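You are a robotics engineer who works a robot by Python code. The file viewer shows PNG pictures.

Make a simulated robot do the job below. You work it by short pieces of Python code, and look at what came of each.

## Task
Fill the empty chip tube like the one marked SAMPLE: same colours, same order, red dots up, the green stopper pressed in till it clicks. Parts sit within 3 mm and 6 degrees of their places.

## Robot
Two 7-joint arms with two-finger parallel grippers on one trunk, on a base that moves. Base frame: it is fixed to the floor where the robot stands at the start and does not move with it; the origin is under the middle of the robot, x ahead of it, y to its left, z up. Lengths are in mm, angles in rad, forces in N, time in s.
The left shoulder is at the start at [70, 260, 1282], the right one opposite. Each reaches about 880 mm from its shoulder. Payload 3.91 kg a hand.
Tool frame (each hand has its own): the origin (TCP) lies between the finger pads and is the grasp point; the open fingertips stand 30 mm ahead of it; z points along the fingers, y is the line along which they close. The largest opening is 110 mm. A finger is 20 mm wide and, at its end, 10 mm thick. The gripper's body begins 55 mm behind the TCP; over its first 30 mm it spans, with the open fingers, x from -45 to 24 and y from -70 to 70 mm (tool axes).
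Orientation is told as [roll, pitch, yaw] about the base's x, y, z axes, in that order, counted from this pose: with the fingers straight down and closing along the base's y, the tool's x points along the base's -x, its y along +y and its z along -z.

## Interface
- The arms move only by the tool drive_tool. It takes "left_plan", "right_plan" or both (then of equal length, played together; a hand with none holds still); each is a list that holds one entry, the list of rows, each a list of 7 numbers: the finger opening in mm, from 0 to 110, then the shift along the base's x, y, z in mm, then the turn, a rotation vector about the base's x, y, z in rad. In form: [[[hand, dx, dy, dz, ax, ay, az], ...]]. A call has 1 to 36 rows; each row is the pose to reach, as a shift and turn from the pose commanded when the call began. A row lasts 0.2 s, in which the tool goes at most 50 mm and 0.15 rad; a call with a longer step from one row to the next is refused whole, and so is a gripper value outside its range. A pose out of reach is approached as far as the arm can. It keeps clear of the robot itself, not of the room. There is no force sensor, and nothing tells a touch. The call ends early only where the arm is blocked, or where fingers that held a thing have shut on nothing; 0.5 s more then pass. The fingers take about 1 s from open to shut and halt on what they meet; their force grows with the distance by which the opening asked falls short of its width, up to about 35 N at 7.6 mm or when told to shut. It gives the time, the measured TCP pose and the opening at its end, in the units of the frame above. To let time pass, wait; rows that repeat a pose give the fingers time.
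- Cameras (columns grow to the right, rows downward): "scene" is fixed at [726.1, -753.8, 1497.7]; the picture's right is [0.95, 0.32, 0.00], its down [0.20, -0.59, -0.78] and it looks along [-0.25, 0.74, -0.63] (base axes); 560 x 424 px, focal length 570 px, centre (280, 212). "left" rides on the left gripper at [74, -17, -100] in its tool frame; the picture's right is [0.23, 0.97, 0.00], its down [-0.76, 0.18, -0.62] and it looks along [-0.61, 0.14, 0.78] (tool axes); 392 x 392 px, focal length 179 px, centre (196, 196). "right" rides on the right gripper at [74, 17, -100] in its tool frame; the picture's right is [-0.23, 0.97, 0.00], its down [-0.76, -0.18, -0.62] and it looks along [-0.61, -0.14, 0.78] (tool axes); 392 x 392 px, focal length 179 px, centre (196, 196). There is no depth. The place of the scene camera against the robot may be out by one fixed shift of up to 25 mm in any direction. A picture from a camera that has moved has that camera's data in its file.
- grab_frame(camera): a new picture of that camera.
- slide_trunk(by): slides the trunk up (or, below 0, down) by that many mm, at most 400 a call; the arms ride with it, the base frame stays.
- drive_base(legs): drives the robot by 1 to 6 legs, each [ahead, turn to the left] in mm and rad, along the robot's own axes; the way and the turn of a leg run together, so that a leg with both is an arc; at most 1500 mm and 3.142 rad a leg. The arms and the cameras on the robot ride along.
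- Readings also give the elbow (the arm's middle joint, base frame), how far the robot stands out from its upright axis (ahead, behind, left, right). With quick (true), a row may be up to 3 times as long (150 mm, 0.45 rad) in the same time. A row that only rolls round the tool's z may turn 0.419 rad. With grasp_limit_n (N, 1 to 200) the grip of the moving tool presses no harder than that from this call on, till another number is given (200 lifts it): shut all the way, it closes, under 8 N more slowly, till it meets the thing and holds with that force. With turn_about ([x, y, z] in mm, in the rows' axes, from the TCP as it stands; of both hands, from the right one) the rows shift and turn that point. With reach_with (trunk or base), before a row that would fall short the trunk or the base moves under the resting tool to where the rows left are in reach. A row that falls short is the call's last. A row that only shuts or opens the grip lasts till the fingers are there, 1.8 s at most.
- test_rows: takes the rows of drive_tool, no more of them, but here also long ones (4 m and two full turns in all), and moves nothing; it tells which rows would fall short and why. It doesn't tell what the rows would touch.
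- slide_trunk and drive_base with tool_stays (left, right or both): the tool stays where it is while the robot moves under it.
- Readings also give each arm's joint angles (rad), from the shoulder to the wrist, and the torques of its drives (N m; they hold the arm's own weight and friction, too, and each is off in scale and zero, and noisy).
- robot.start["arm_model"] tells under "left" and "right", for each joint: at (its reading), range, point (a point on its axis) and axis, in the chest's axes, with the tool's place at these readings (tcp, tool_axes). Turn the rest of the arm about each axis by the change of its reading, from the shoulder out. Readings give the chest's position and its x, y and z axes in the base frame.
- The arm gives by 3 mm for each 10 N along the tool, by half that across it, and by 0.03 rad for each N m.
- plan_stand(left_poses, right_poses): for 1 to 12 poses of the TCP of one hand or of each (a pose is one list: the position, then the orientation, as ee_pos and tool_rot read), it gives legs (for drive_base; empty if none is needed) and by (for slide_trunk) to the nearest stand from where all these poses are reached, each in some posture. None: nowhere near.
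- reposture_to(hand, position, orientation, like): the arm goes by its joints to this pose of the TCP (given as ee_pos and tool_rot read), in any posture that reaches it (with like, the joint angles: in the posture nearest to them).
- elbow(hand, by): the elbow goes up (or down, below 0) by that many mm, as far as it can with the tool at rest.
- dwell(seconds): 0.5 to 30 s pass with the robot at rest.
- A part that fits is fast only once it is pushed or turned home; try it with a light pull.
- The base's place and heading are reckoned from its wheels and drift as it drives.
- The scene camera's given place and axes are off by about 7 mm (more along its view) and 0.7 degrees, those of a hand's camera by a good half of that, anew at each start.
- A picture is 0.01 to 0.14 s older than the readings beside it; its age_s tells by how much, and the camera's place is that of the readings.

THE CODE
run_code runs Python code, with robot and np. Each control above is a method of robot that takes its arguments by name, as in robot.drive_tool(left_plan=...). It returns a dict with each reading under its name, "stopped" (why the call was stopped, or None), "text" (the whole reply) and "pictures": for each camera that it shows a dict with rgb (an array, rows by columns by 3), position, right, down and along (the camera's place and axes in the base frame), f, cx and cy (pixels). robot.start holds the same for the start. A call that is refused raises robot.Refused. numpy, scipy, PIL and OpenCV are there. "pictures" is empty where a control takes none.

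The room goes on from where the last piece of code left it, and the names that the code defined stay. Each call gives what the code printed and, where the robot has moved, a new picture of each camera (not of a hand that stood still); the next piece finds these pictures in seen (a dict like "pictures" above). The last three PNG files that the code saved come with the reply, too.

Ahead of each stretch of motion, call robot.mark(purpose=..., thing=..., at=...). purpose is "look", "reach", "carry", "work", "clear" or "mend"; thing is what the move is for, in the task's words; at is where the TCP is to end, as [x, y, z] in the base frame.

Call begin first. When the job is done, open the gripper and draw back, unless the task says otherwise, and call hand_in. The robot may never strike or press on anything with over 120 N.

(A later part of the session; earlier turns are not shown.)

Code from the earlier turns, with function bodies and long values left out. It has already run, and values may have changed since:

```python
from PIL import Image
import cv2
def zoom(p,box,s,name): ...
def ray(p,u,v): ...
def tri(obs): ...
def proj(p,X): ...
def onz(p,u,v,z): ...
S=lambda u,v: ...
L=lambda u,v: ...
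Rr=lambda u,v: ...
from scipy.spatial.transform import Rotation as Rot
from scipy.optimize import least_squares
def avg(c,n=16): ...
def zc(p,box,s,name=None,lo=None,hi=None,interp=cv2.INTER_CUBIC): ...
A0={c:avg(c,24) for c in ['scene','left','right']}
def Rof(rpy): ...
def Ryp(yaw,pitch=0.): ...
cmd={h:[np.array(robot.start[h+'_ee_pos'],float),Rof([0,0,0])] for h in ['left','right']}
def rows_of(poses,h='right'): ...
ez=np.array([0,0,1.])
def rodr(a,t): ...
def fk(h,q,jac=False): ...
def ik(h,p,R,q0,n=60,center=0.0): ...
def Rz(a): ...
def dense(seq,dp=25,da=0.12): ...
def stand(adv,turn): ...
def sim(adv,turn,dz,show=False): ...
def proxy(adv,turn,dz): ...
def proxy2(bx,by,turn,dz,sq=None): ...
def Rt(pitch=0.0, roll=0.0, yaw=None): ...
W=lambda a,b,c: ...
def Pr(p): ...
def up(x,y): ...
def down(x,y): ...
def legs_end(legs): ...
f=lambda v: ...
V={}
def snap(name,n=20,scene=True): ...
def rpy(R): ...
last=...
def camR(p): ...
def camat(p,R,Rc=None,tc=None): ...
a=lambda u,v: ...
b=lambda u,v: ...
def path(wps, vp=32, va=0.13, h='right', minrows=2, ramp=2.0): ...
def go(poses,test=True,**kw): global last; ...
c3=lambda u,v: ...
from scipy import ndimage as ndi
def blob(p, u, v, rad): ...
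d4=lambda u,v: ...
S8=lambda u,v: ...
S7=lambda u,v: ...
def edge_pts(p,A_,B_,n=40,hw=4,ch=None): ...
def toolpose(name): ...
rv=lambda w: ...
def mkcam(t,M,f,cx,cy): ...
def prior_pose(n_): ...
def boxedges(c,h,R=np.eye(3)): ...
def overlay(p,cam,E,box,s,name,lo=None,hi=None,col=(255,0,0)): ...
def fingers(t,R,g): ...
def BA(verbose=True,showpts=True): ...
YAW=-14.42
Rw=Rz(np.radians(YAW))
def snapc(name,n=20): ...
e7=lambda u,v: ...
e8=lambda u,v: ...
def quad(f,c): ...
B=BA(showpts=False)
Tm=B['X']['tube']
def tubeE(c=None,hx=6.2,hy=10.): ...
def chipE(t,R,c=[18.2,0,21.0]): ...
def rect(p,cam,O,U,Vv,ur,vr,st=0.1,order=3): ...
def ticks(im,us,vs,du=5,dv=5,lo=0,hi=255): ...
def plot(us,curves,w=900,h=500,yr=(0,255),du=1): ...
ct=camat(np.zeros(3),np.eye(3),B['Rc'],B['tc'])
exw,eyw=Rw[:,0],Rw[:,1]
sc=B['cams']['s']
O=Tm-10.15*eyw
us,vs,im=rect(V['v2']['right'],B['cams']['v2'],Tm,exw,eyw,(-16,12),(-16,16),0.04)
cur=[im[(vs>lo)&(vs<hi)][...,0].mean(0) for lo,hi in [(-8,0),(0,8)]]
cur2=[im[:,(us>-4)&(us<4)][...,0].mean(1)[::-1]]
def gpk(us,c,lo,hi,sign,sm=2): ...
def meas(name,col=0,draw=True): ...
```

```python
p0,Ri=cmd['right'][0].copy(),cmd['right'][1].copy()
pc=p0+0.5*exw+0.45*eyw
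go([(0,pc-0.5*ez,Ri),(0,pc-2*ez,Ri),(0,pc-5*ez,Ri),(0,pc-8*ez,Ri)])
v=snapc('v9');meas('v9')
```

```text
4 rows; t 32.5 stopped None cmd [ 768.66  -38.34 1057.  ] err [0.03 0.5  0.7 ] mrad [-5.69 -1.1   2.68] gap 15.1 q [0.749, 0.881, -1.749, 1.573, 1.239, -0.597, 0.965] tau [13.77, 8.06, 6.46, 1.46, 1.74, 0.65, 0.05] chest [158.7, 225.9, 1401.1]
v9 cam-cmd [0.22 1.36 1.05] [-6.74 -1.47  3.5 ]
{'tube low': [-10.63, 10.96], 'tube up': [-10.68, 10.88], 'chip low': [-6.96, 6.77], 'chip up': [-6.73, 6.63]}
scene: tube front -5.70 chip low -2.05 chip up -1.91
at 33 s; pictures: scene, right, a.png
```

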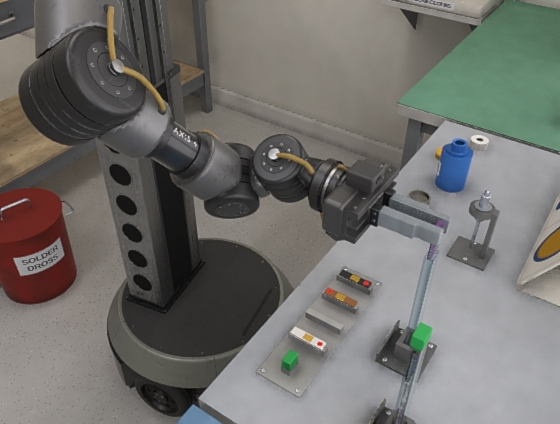

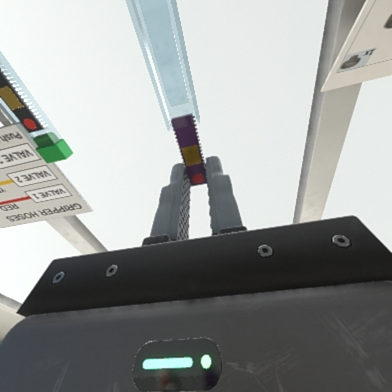

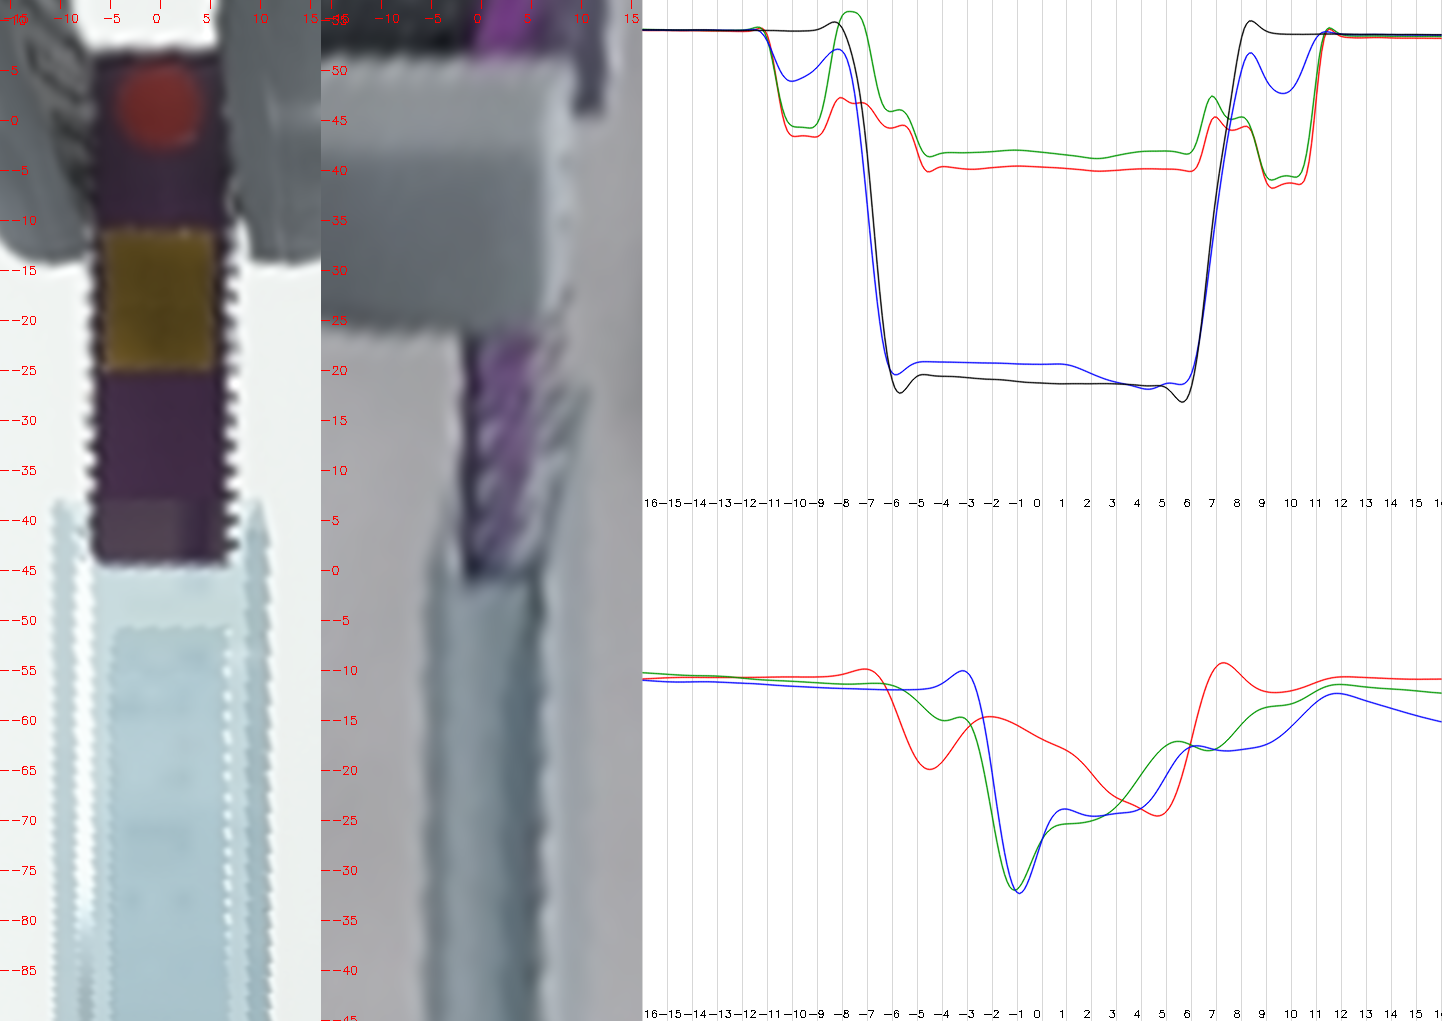

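```python
pc=cmd['right'][0]-0.35*exw+0.1*eyw
go([(0,pc-d*ez,Ri) for d in (2,5,9,15,21,24)])
v=snapc('v10');meas('v10')
```

```text
6 rows; t 34.0 stopped None cmd [ 768.31  -38.25 1033.  ] err [0.61 1.09 0.7 ] mrad [-3.67 -0.98  3.68] gap 15.1 q [0.71, 0.841, -1.74, 1.485, 1.237, -0.565, 1.007] tau [14.01, 8.17, 5.87, 2.0, 1.72, 0.54, 0.08] chest [158.9, 226.0, 1401.1]
v10 cam-cmd [0.23 1.72 1.42] [-4.06 -0.53  2.83]
{'tube low': [-11.25, 10.35], 'tube up': [-11.21, 10.3], 'chip low': [-7.06, 6.63], 'chip up': [-6.93, 6.57]}
scene: tube front -5.71 chip low -2.25 chip up -2.26
at 34 s; pictures: scene, right, a.png
```

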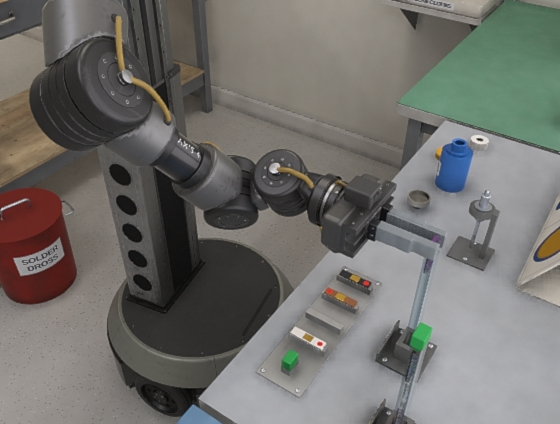

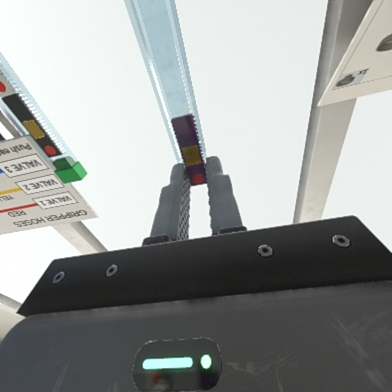

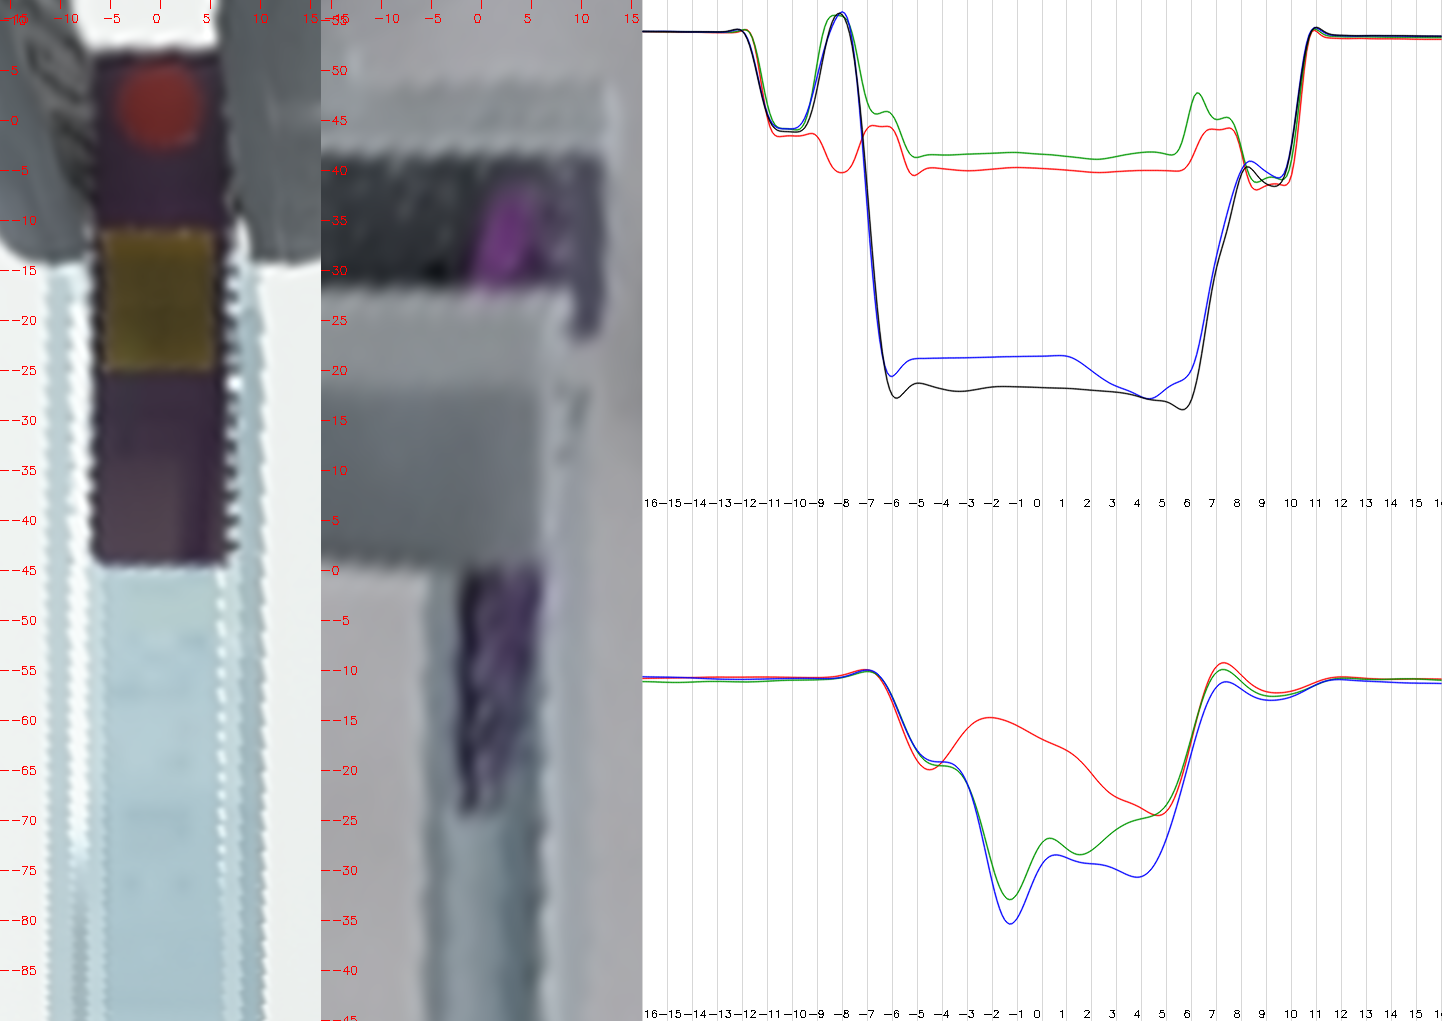

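```python
INS=cmd['right'][0].copy()
robot.mark(purpose='clear',thing='purple chip',at=[float(k) for k in INS])
go([(27,INS,Ri)],test=False)
v=snapc('v11',6)
zc(v['scene'],(370,215,470,385),6,'a.png');
for k in ['white dot','black dot','purple dot']: print(k,Pr(B['X'][k]))
```

```text
1 rows; t 34.6 stopped None cmd [ 768.31  -38.25 1033.  ] err [0.86 0.95 0.4 ] mrad [-2.74 -0.55  3.68] gap 27.1 q [0.709, 0.841, -1.74, 1.484, 1.236, -0.565, 1.009] tau [13.82, 8.44, 5.69, 1.94, 1.85, 0.51, 0.03] chest [158.8, 226.0, 1401.1]
v11 cam-cmd [0.4  1.54 1.19] [-3.81 -0.25  2.85]
white dot [ 685.23 -105.58  838.9 ]
black dot [683.09  34.72 838.91]
purple dot [645.77 -59.36 838.8 ]
at 35 s; pictures: scene, right, a.png
```

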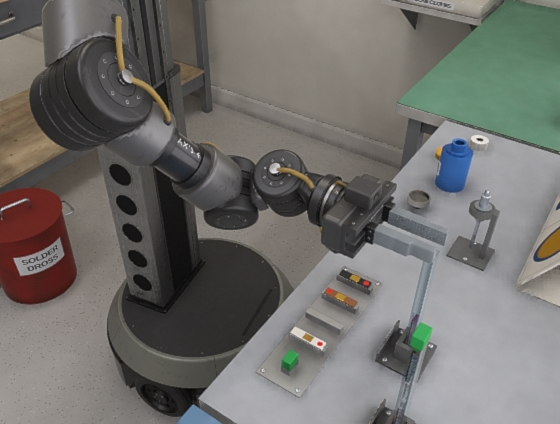

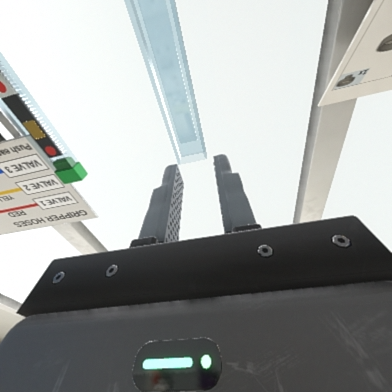

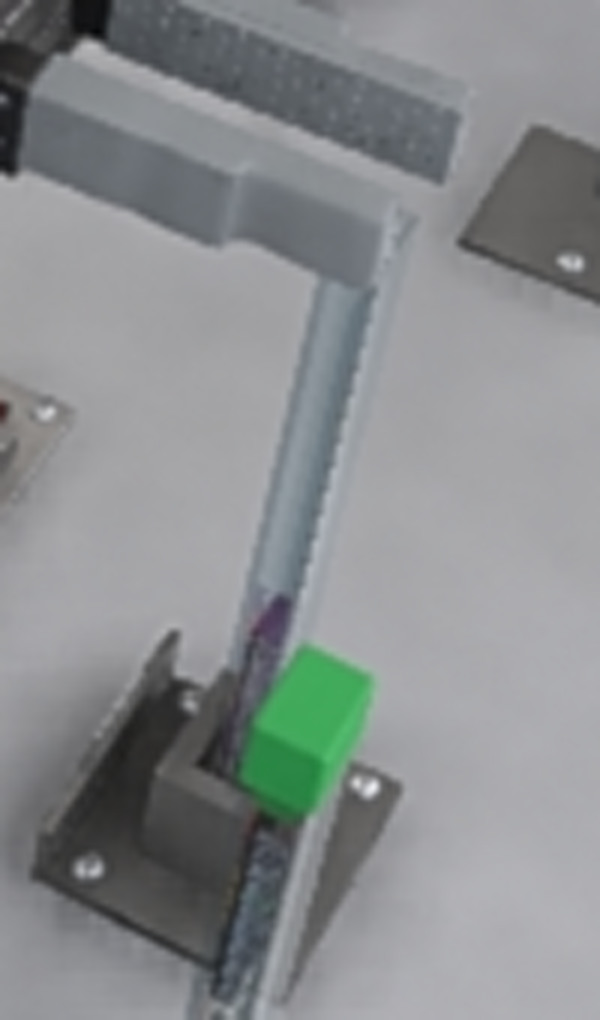

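```python
tg=W(684.3,-105.7,859.5)
robot.mark(purpose='reach',thing='white chip',at=[float(k) for k in tg])
wp=[(27,W(735,-41,1042),Rt(-83,0,YAW)),(27,W(692,-75,990),Rt(-42,0,YAW)),(27,W(684.3,-104,915),Rt(-5,0,YAW)),(27,tg+24*ez,Rt(0,0,YAW))]
go(path(wp))
v=snapc('v12')
def locate(name,keys,rad=10):
    v=V[name];ob=[]
    for k in keys:
        u=proj(v['cam'],B['X'][k]);uu,vv,ar=blob(v['right'],u[0],u[1],rad);ob.append((k,uu,vv));print(k,u,np.round([uu-u[0],vv-u[1],ar],2))
    t0,R_=v['tp'];R_=toolpose(name)[1]
    def res(x):
        c=camat(t0+x[:3],rv(x[3:]/1e3)@R_,B['Rc'],B['tc'])
        return np.concatenate([(proj(c,B['X'][k])-[uu,vv])/.15 for k,uu,vv in ob]+[x[:3]/1.5,x[3:]/1.5])
    s=least_squares(res,np.zeros(6));t=t0+s.x[:3];R=rv(s.x[3:]/1e3)@R_
    print('fit',s.fun[:-6]*.15,'true-cmd',Pr(t-v['cmd'][0]),Pr(Rot.from_matrix(R@v['cmd'][1].T).as_rotvec())*1e3)
    v['fit']=(t,R);v['camfit']=camat(t,R,B['Rc'],B['tc']);return t,R
t,R=locate('v12',['white dot','black dot','brown dot'])
E=fingers(t,R,last['right_finger_gap'])
for c in ['white','brown','black']: E+=boxedges(B['X'][c+' gold']-ez*1.8,np.array([26,7,1.5]),Rw)
overlay(v['right'],v['camfit'],E,(90,40,370,220),5,'a.png')
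```

```text
15 rows; t 38.0 stopped None cmd [ 684.3 -105.7  883.5] err [ 1.28  0.14 -0.9 ] mrad [ 0.94  6.01 -1.33] gap 27.1 q [1.096, 0.827, -1.663, 1.133, -1.038, -0.101, 2.046] tau [17.84, 6.46, 5.71, 0.11, 0.1, -0.04, 0.05] chest [158.8, 226.1, 1401.5]
v12 cam-cmd [0.43 1.07 0.17] [ 2.09  5.3  -2.53]
white dot [197.16 163.19] [ 0.17  1.31 42.94]
black dot [379.78 123.75] [-1.02  2.26 94.06]
brown dot [322.67  81.32] [ -0.6    2.78 167.44]
fit [ 0.06  0.14 -0.   -0.06 -0.04 -0.06] true-cmd [-1.14  0.65  0.11] [ 1.23  5.17 -0.39]
at 38 s; pictures: scene, right, a.png
```

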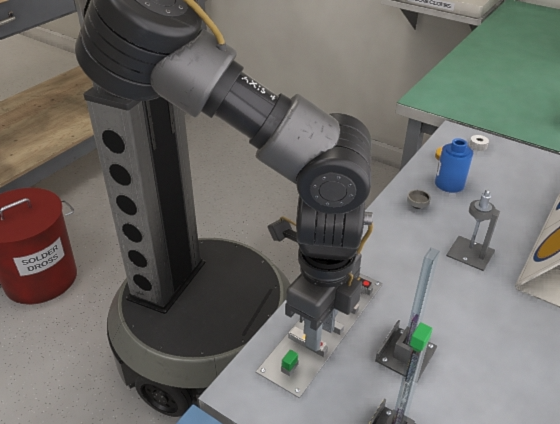

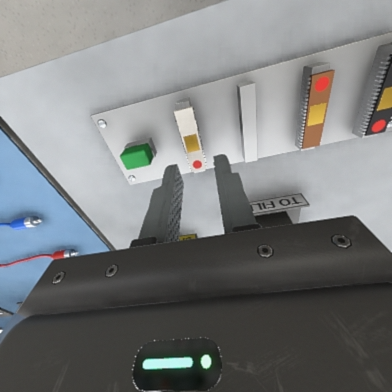

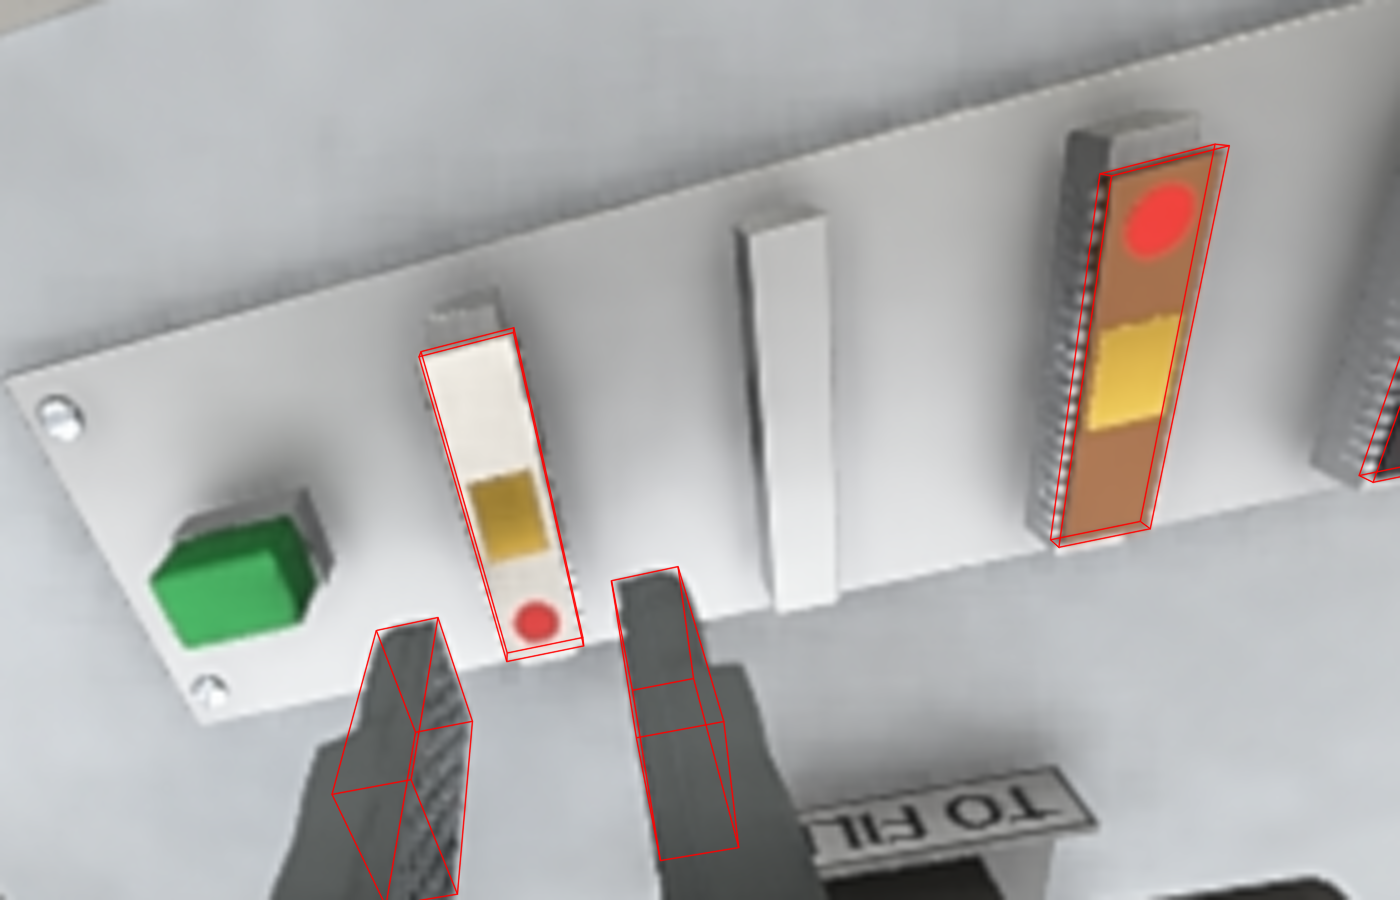

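```python
tg=W(685.3,-106.2,859.45)
go(path([(27,tg,Rt(0,0,YAW))],vp=15))
v=snapc('v13');t,R=locate('v13',['white dot','brown dot'],14)
d=R.T@(B['X']['white dot']-t);print('in tool',d,R.T@(B['X']['white gold']-t))
assert abs(d[1])<1.0 and abs(d[2]-20.7)<1.5
go([(0,cmd['right'][0],cmd['right'][1])],test=False,grasp_limit_n=10)
v=snapc('v14');t,R=locate('v14',['white dot','brown dot'],14)
ims=[]
for n_ in ['v6','v13','v14']:
    us,vs,im=rect(V[n_]['right'],ct,np.array([0,0,21.]),np.array([0,1.,0]),np.array([-1.,0,0]),(-16,16),(-55,12),.08);ims.append(ticks(im,us,vs))
Image.fromarray(np.hstack(ims)).save('a.png')
```

```text
4 rows; t 39.1 stopped None cmd [ 685.3  -106.2   859.45] err [ 1.63 -0.55 -0.45] mrad [ 0.95  5.01 -1.33] gap 27.1 q [1.056, 0.784, -1.669, 1.037, -0.99, -0.08, 2.0] tau [18.06, 5.89, 5.53, 0.15, 0.13, -0.05, -0.01] chest [158.9, 226.0, 1401.5]
v13 cam-cmd [ 1.57  0.32 -0.49] [1.63 1.57 0.15]
white dot [198.05 176.64] [-0.39  0.87 61.75]
brown dot [350.3  83.2] [ -1.65   2.28 239.56]
fit [ 0.04  0.07 -0.03 -0.05] true-cmd [-0.1   0.61 -0.03] [1.18 1.4  1.19]
in tool [-0.06 -0.02 20.52] [19.47  0.01 20.59]
1 rows; t 40.5 stopped None cmd [ 685.3  -106.2   859.45] err [ 1.88 -0.69 -0.25] mrad [ 0.95  5.01 -1.33] gap 15.0 q [1.056, 0.782, -1.669, 1.035, -0.991, -0.079, 1.998] tau [18.08, 5.41, 4.88, -0.15, -0.04, 0.05, 0.03] chest [158.7, 226.0, 1401.5]
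v14 cam-cmd [ 1.92  0.17 -0.32] [2.32 1.76 0.11]
white dot [198.08 176.37] [-0.31  1.02 72.44]
brown dot [350.36  82.76] [ -1.6    2.04 240.  ]
fit [-0. -0.  0. -0.] true-cmd [ 0.08  0.5  -0.06] [2.36 1.79 0.12]
at 41 s; pictures: scene, right, a.png
```

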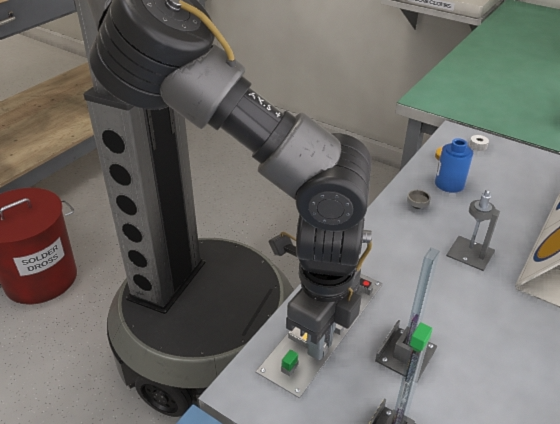

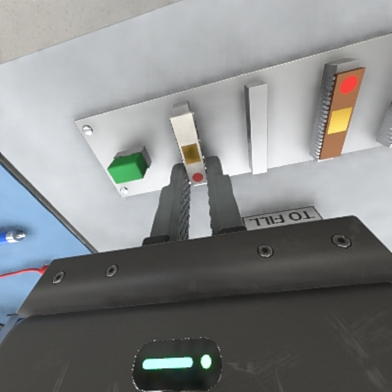

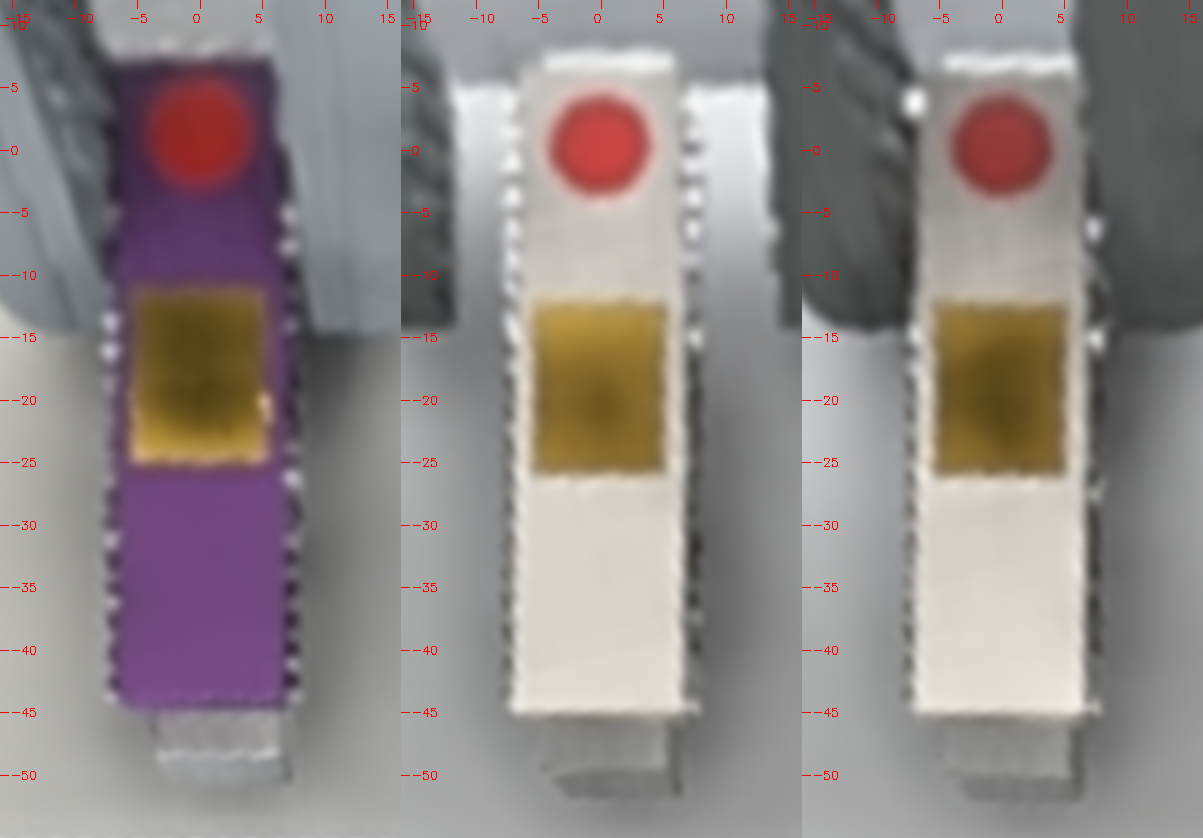

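```python
pre=W(768.5,-38.5,1067.5)
robot.mark(purpose='carry',thing='white chip',at=[float(k) for k in W(768.5,-38.5,1034)])
p0=cmd['right'][0].copy()
wp=[(0,p0+25*ez,Rt(0,0,YAW)),(0,W(688,-88,980),Rt(-28,0,YAW)),(0,W(715,-55,1062),Rt(-63,0,YAW)),(0,W(758,-40,1082),Rt(-86,0,YAW)),(0,pre,Rt(-90,0,YAW))]
go(path(wp))
v=snapc('v15');meas('v15')
```

```text
16 rows; t 44.1 stopped None cmd [ 768.5  -38.5 1067.5] err [ 0.63  0.16 -0.2 ] mrad [-2.1  -3.17  3.68] gap 15.0 q [0.742, 0.897, -1.714, 1.607, 1.225, -0.595, 0.941] tau [14.4, 8.26, 6.44, 2.16, 1.68, 0.57, 0.09] chest [158.9, 226.0, 1401.4]
v15 cam-cmd [-0.34  1.32 -0.33] [-1.87 -2.43  3.76]
{'tube low': [-11.19, 10.46], 'tube up': [-11.18, 10.46], 'chip low': [-7.14, 7.63], 'chip up': [-7.34, 7.26]}
scene: tube front -5.70 chip low -2.48 chip up -2.84
at 44 s; pictures: scene, right, a.png
```

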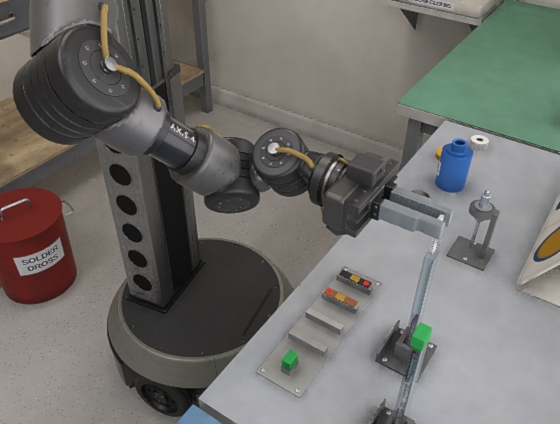

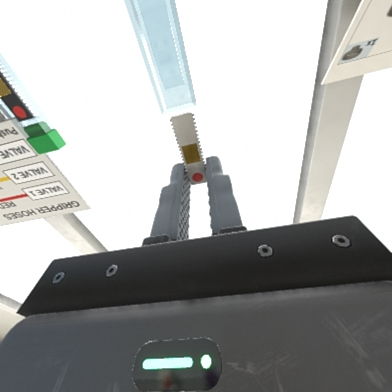

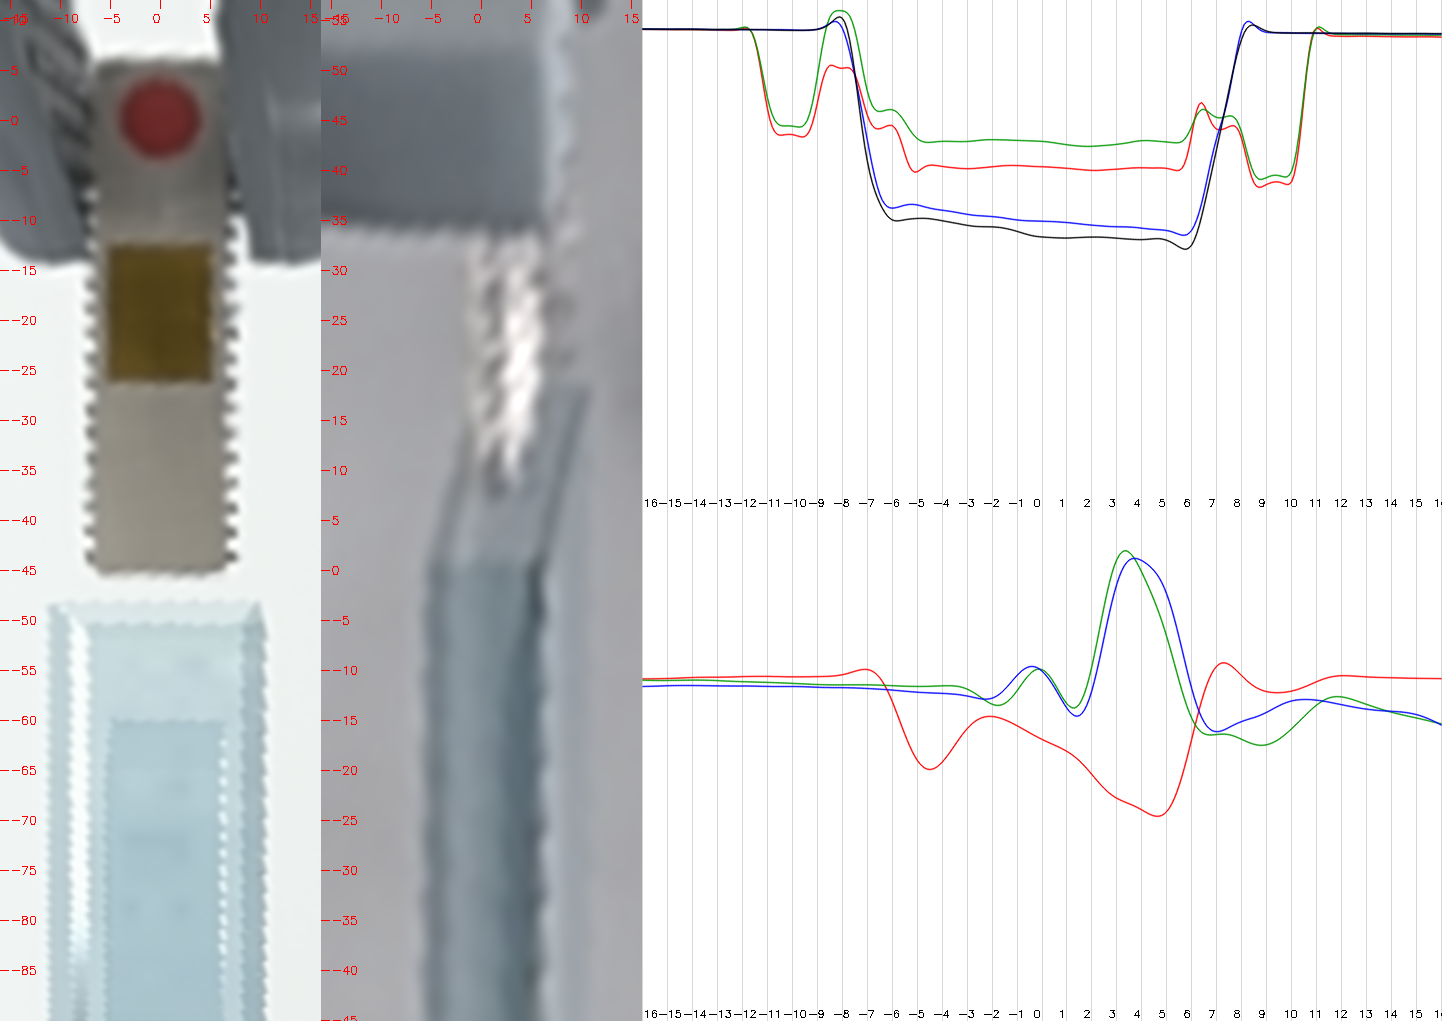

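```python
def fshift(ref,name):
    # shift of the near finger's outer face between two views, in the plane of that face
    Of=Tm-17.6*eyw;out=[]
    z0=Pr(V[ref]['cmd'][0])[2]-1066;z1=Pr(V[name]['cmd'][0])[2]-1066
    for ur,lab in [((-32,-14),'step'),((2,12),'tip'),((-95,-70),'root')]:
        cs=[]
        for n_,dz in[(ref,z0),(name,z1)]:
            us,vs,im=rect(V[n_]['scene'],sc,Of,exw,ez,ur,(44+dz,54+dz),.05);c=im.mean(2).mean(0);cs.append(ndi.gaussian_filter1d(c,4,order=1))
        cc=np.correlate(cs[1],cs[0],'full');k=len(us)-1;i=np.argmax(cc[k-100:k+101])-100;out.append((lab,round(i*.05,2)))
    return out
for n_ in ['v7','v8','v10','v15']: print(n_,fshift('v9',n_))
ims=[]
for n_ in ['v9','v15']:
    dz=Pr(V[n_]['cmd'][0])[2]-1066
    us,vs,im=rect(V[n_]['scene'],sc,Tm-17.6*eyw,exw,ez,(-100,16),(10+dz,65+dz),.1);ims.append(ticks(im,us,vs,lo=20,hi=230))
Image.fromarray(np.vstack(ims)).save('a.png')
```

```text
v7 [('step', np.float64(-4.25)), ('tip', np.float64(-4.55)), ('root', np.float64(-4.45))]
v8 [('step', np.float64(-1.1)), ('tip', np.float64(-1.25)), ('root', np.float64(-1.0))]
v10 [('step', np.float64(0.0)), ('tip', np.float64(-0.45)), ('root', np.float64(-0.1))]
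v15 [('step', np.float64(0.05)), ('tip', np.float64(-0.05)), ('root', np.float64(0.05))]
at 44 s; pictures: a.png
```

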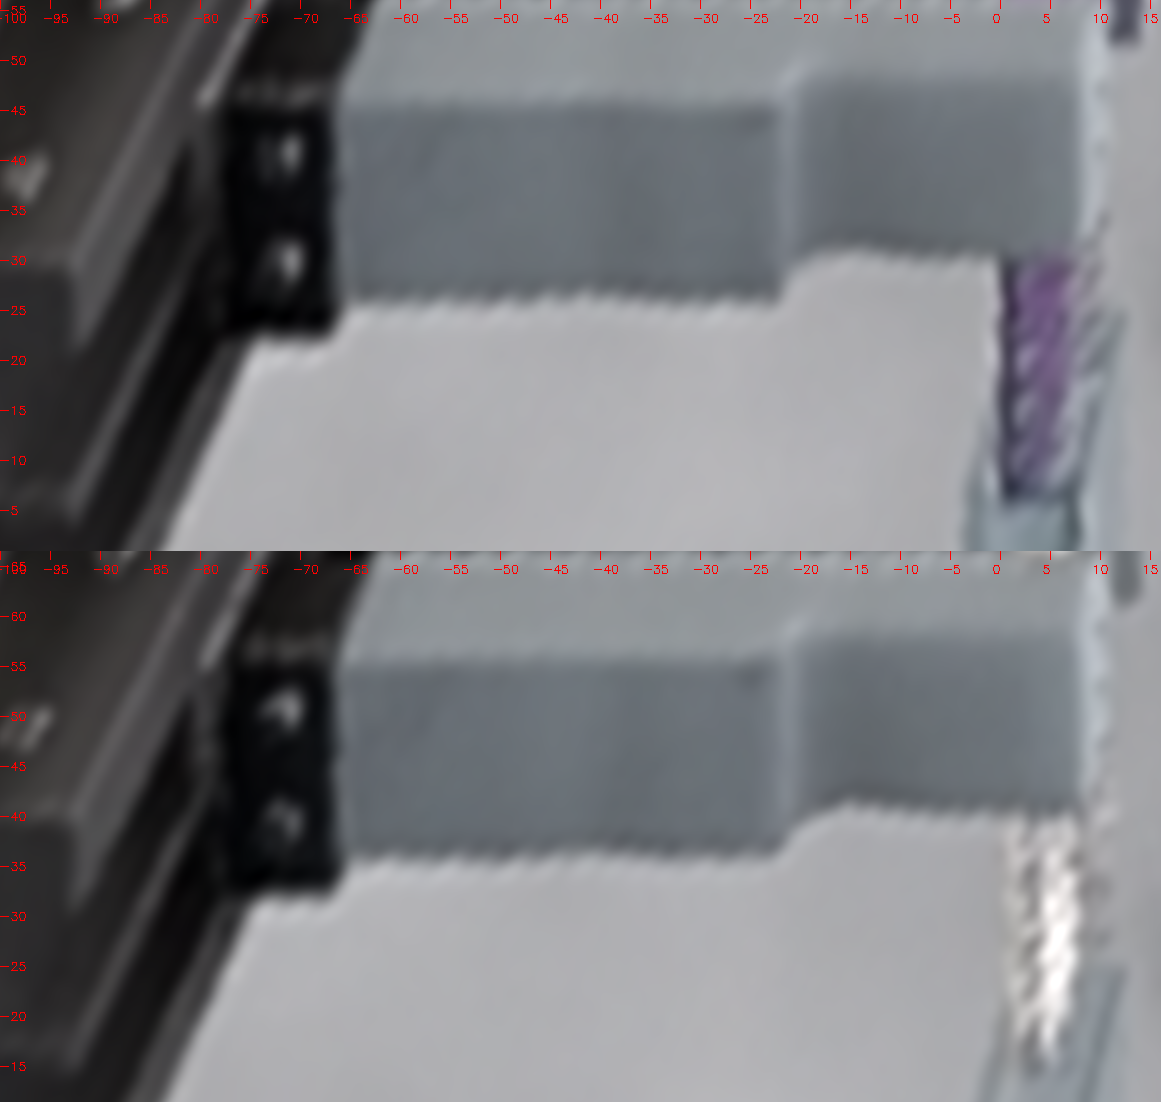

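```python
def dotpos(p):
    us,vs,im=rect(p,ct,np.array([0,0,21.]),np.array([0,1.,0]),np.array([-1.,0,0]),(-8,8),(-8,16),.1,1)
    w=im[...,0]-(im[...,1]+im[...,2])/2;m=w>w.max()*.6
    return np.array([us[np.where(m)[1]].mean(),vs[np.where(m)[0]].mean()])
def insert(name,dx,dy,zend):
    d0=dotpos(V[name]['right']);Ri=cmd['right'][1].copy()
    pc=cmd['right'][0]+dx*exw+dy*eyw
    r=go([(0,pc-d*ez,Ri) for d in (1,3,6,9.5)])
    d1=dotpos(avg('right',4));print('dot',d0,d1)
    v=snapc(name+'a',8);meas(name+'a')
    assert np.abs(d1-d0).max()<.5 and abs(r['right_ee_pos'][2]-cmd['right'][0][2])<2
    pc=cmd['right'][0].copy();D=pc[2]-zend
    go([(0,pc-D*f*ez-.2*f*eyw,Ri) for f in (.08,.2,.38,.63,.87,1)])
    v=snapc(name+'b',8);meas(name+'b');print('dot',dotpos(v['right']))
insert('v15',-0.3,-0.3,1033.5)
```

```text
4 rows; t 45.4 stopped None cmd [ 768.2  -38.8 1058. ] err [-0.15 -0.14 -1.4 ] mrad [-2.6  -2.77  3.68] gap 15.0 q [0.726, 0.885, -1.71, 1.578, 1.225, -0.583, 0.956] tau [13.25, 8.19, 6.26, 2.24, 1.87, 0.48, -0.03] chest [158.7, 225.9, 1401.4]
dot [-0.05  0.19] [-0.06  0.19]
v15a cam-cmd [0.06 1.7  0.05] [-3.65 -1.95  5.17]
{'tube low': [-10.31, 11.17], 'tube up': [-10.32, 11.15], 'chip low': [-7.14, 7.6], 'chip up': [-7.34, 7.42]}
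scene: tube front -5.12 chip low -3.62 chip up -2.03
6 rows; t 47.1 stopped None cmd [ 768.21  -39.   1033.5 ] err [ 0.86  0.13 -1.8 ] mrad [-2.07 -1.88  6.68] gap 15.0 q [0.686, 0.843, -1.702, 1.487, 1.222, -0.55, 1.002] tau [13.43, 9.4, 5.8, 2.5, 1.89, 0.47, -0.01] chest [158.8, 226.0, 1401.4]
v15b cam-cmd [-1.72  0.77 -0.6 ] [-3.08 -1.47  4.29]
{'tube low': [-10.34, 11.06], 'tube up': [-10.32, 11.06], 'chip low': [-7.37, 6.54], 'chip up': [-7.37, 7.68]}
scene: tube front -5.69 chip low -5.62 chip up -5.68
dot [-0.05  0.19]
at 47 s; pictures: scene, right, a.png
```

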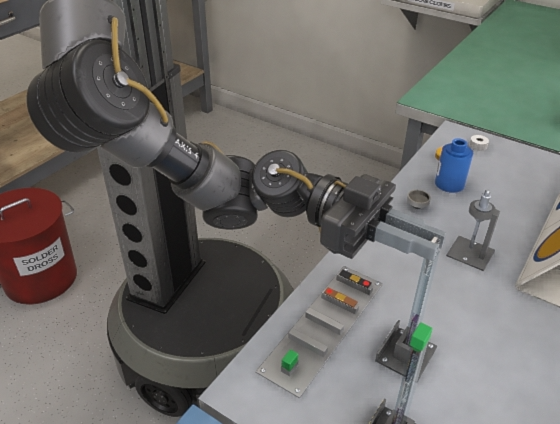

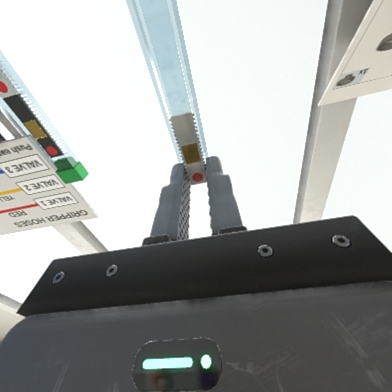

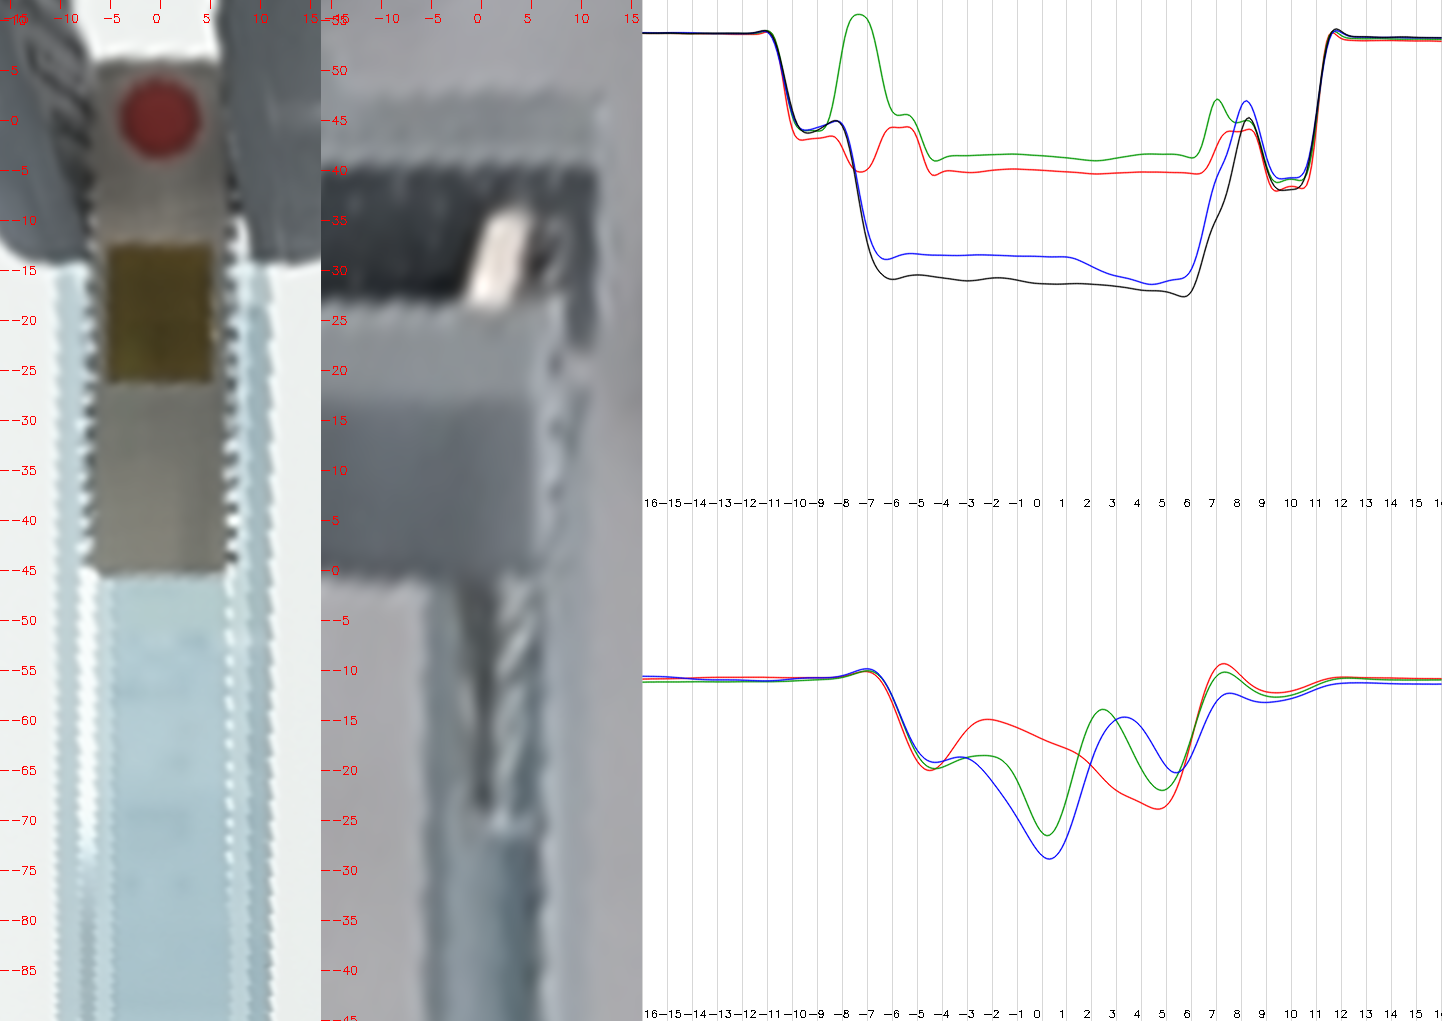

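```python
def release(thing,name):
    robot.mark(purpose='clear',thing=thing,at=[float(k) for k in cmd['right'][0]])
    go([(27,cmd['right'][0],cmd['right'][1])],test=False)
    v=snapc(name,6);zc(v['scene'],(370,215,470,385),6,'b.png')
    us,vs,im=rect(v['right'],ct,np.array([0,0,21.]),np.array([0,1.,0]),np.array([-1.,0,0]),(-4,4),(-20,5),.5,1)
    print('darkest at the mouth',im.mean(2).min());assert im.mean(2).min()>150
release('white chip','v16')
tg=W(682.9,34.0,859.5)
robot.mark(purpose='reach',thing='black chip',at=[float(k) for k in tg])
wp=[(27,W(735,-36,1042),Rt(-83,0,YAW)),(27,W(690,0,990),Rt(-42,0,YAW)),(27,W(682.9,32,915),Rt(-5,0,YAW)),(27,tg+24*ez,Rt(0,0,YAW))]
go(path(wp))
v=snapc('v17');t,R=locate('v17',['black dot','brown dot'])
E=fingers(t,R,last['right_finger_gap'])
for c in ['brown','black']: E+=boxedges(B['X'][c+' gold']-ez*1.8,np.array([26,7,1.5]),Rw)
overlay(v['right'],v['camfit'],E,(90,60,290,220),6,'a.png')
```

```text
1 rows; t 47.9 stopped None cmd [ 768.21  -39.   1033.5 ] err [ 0.2  -0.88  0.4 ] mrad [-1.37 -1.17  5.68] gap 27.2 q [0.688, 0.845, -1.702, 1.491, 1.222, -0.55, 1.0] tau [13.69, 8.69, 5.74, 1.93, 1.86, 0.52, 0.1] chest [158.7, 226.0, 1401.4]
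v16 cam-cmd [-0.83  0.2   1.03] [-0.48 -1.27  5.42]
darkest at the mouth 192.21724022721705
15 rows; t 51.4 stopped None cmd [682.9  34.  883.5] err [-0.33  0.74 -0.2 ] mrad [1.   0.01 2.68] gap 27.2 q [1.025, 0.611, -1.442, 1.178, -1.21, -0.326, 2.227] tau [19.36, 4.23, 6.62, 1.93, 0.13, -0.09, 0.09] chest [158.6, 225.9, 1401.4]
v17 cam-cmd [0.21 2.07 0.8 ] [ 2.14 -0.49  2.95]
black dot [197.06 162.16] [ 0.38  0.96 60.94]
brown dot [126.17 130.38] [  1.01   1.31 102.25]
fit [ 0.01  0.01 -0.01 -0.01] true-cmd [-1.12  0.92  0.86] [ 2.14 -0.43  2.87]
at 51 s; pictures: scene, right, b.png, a.png
```

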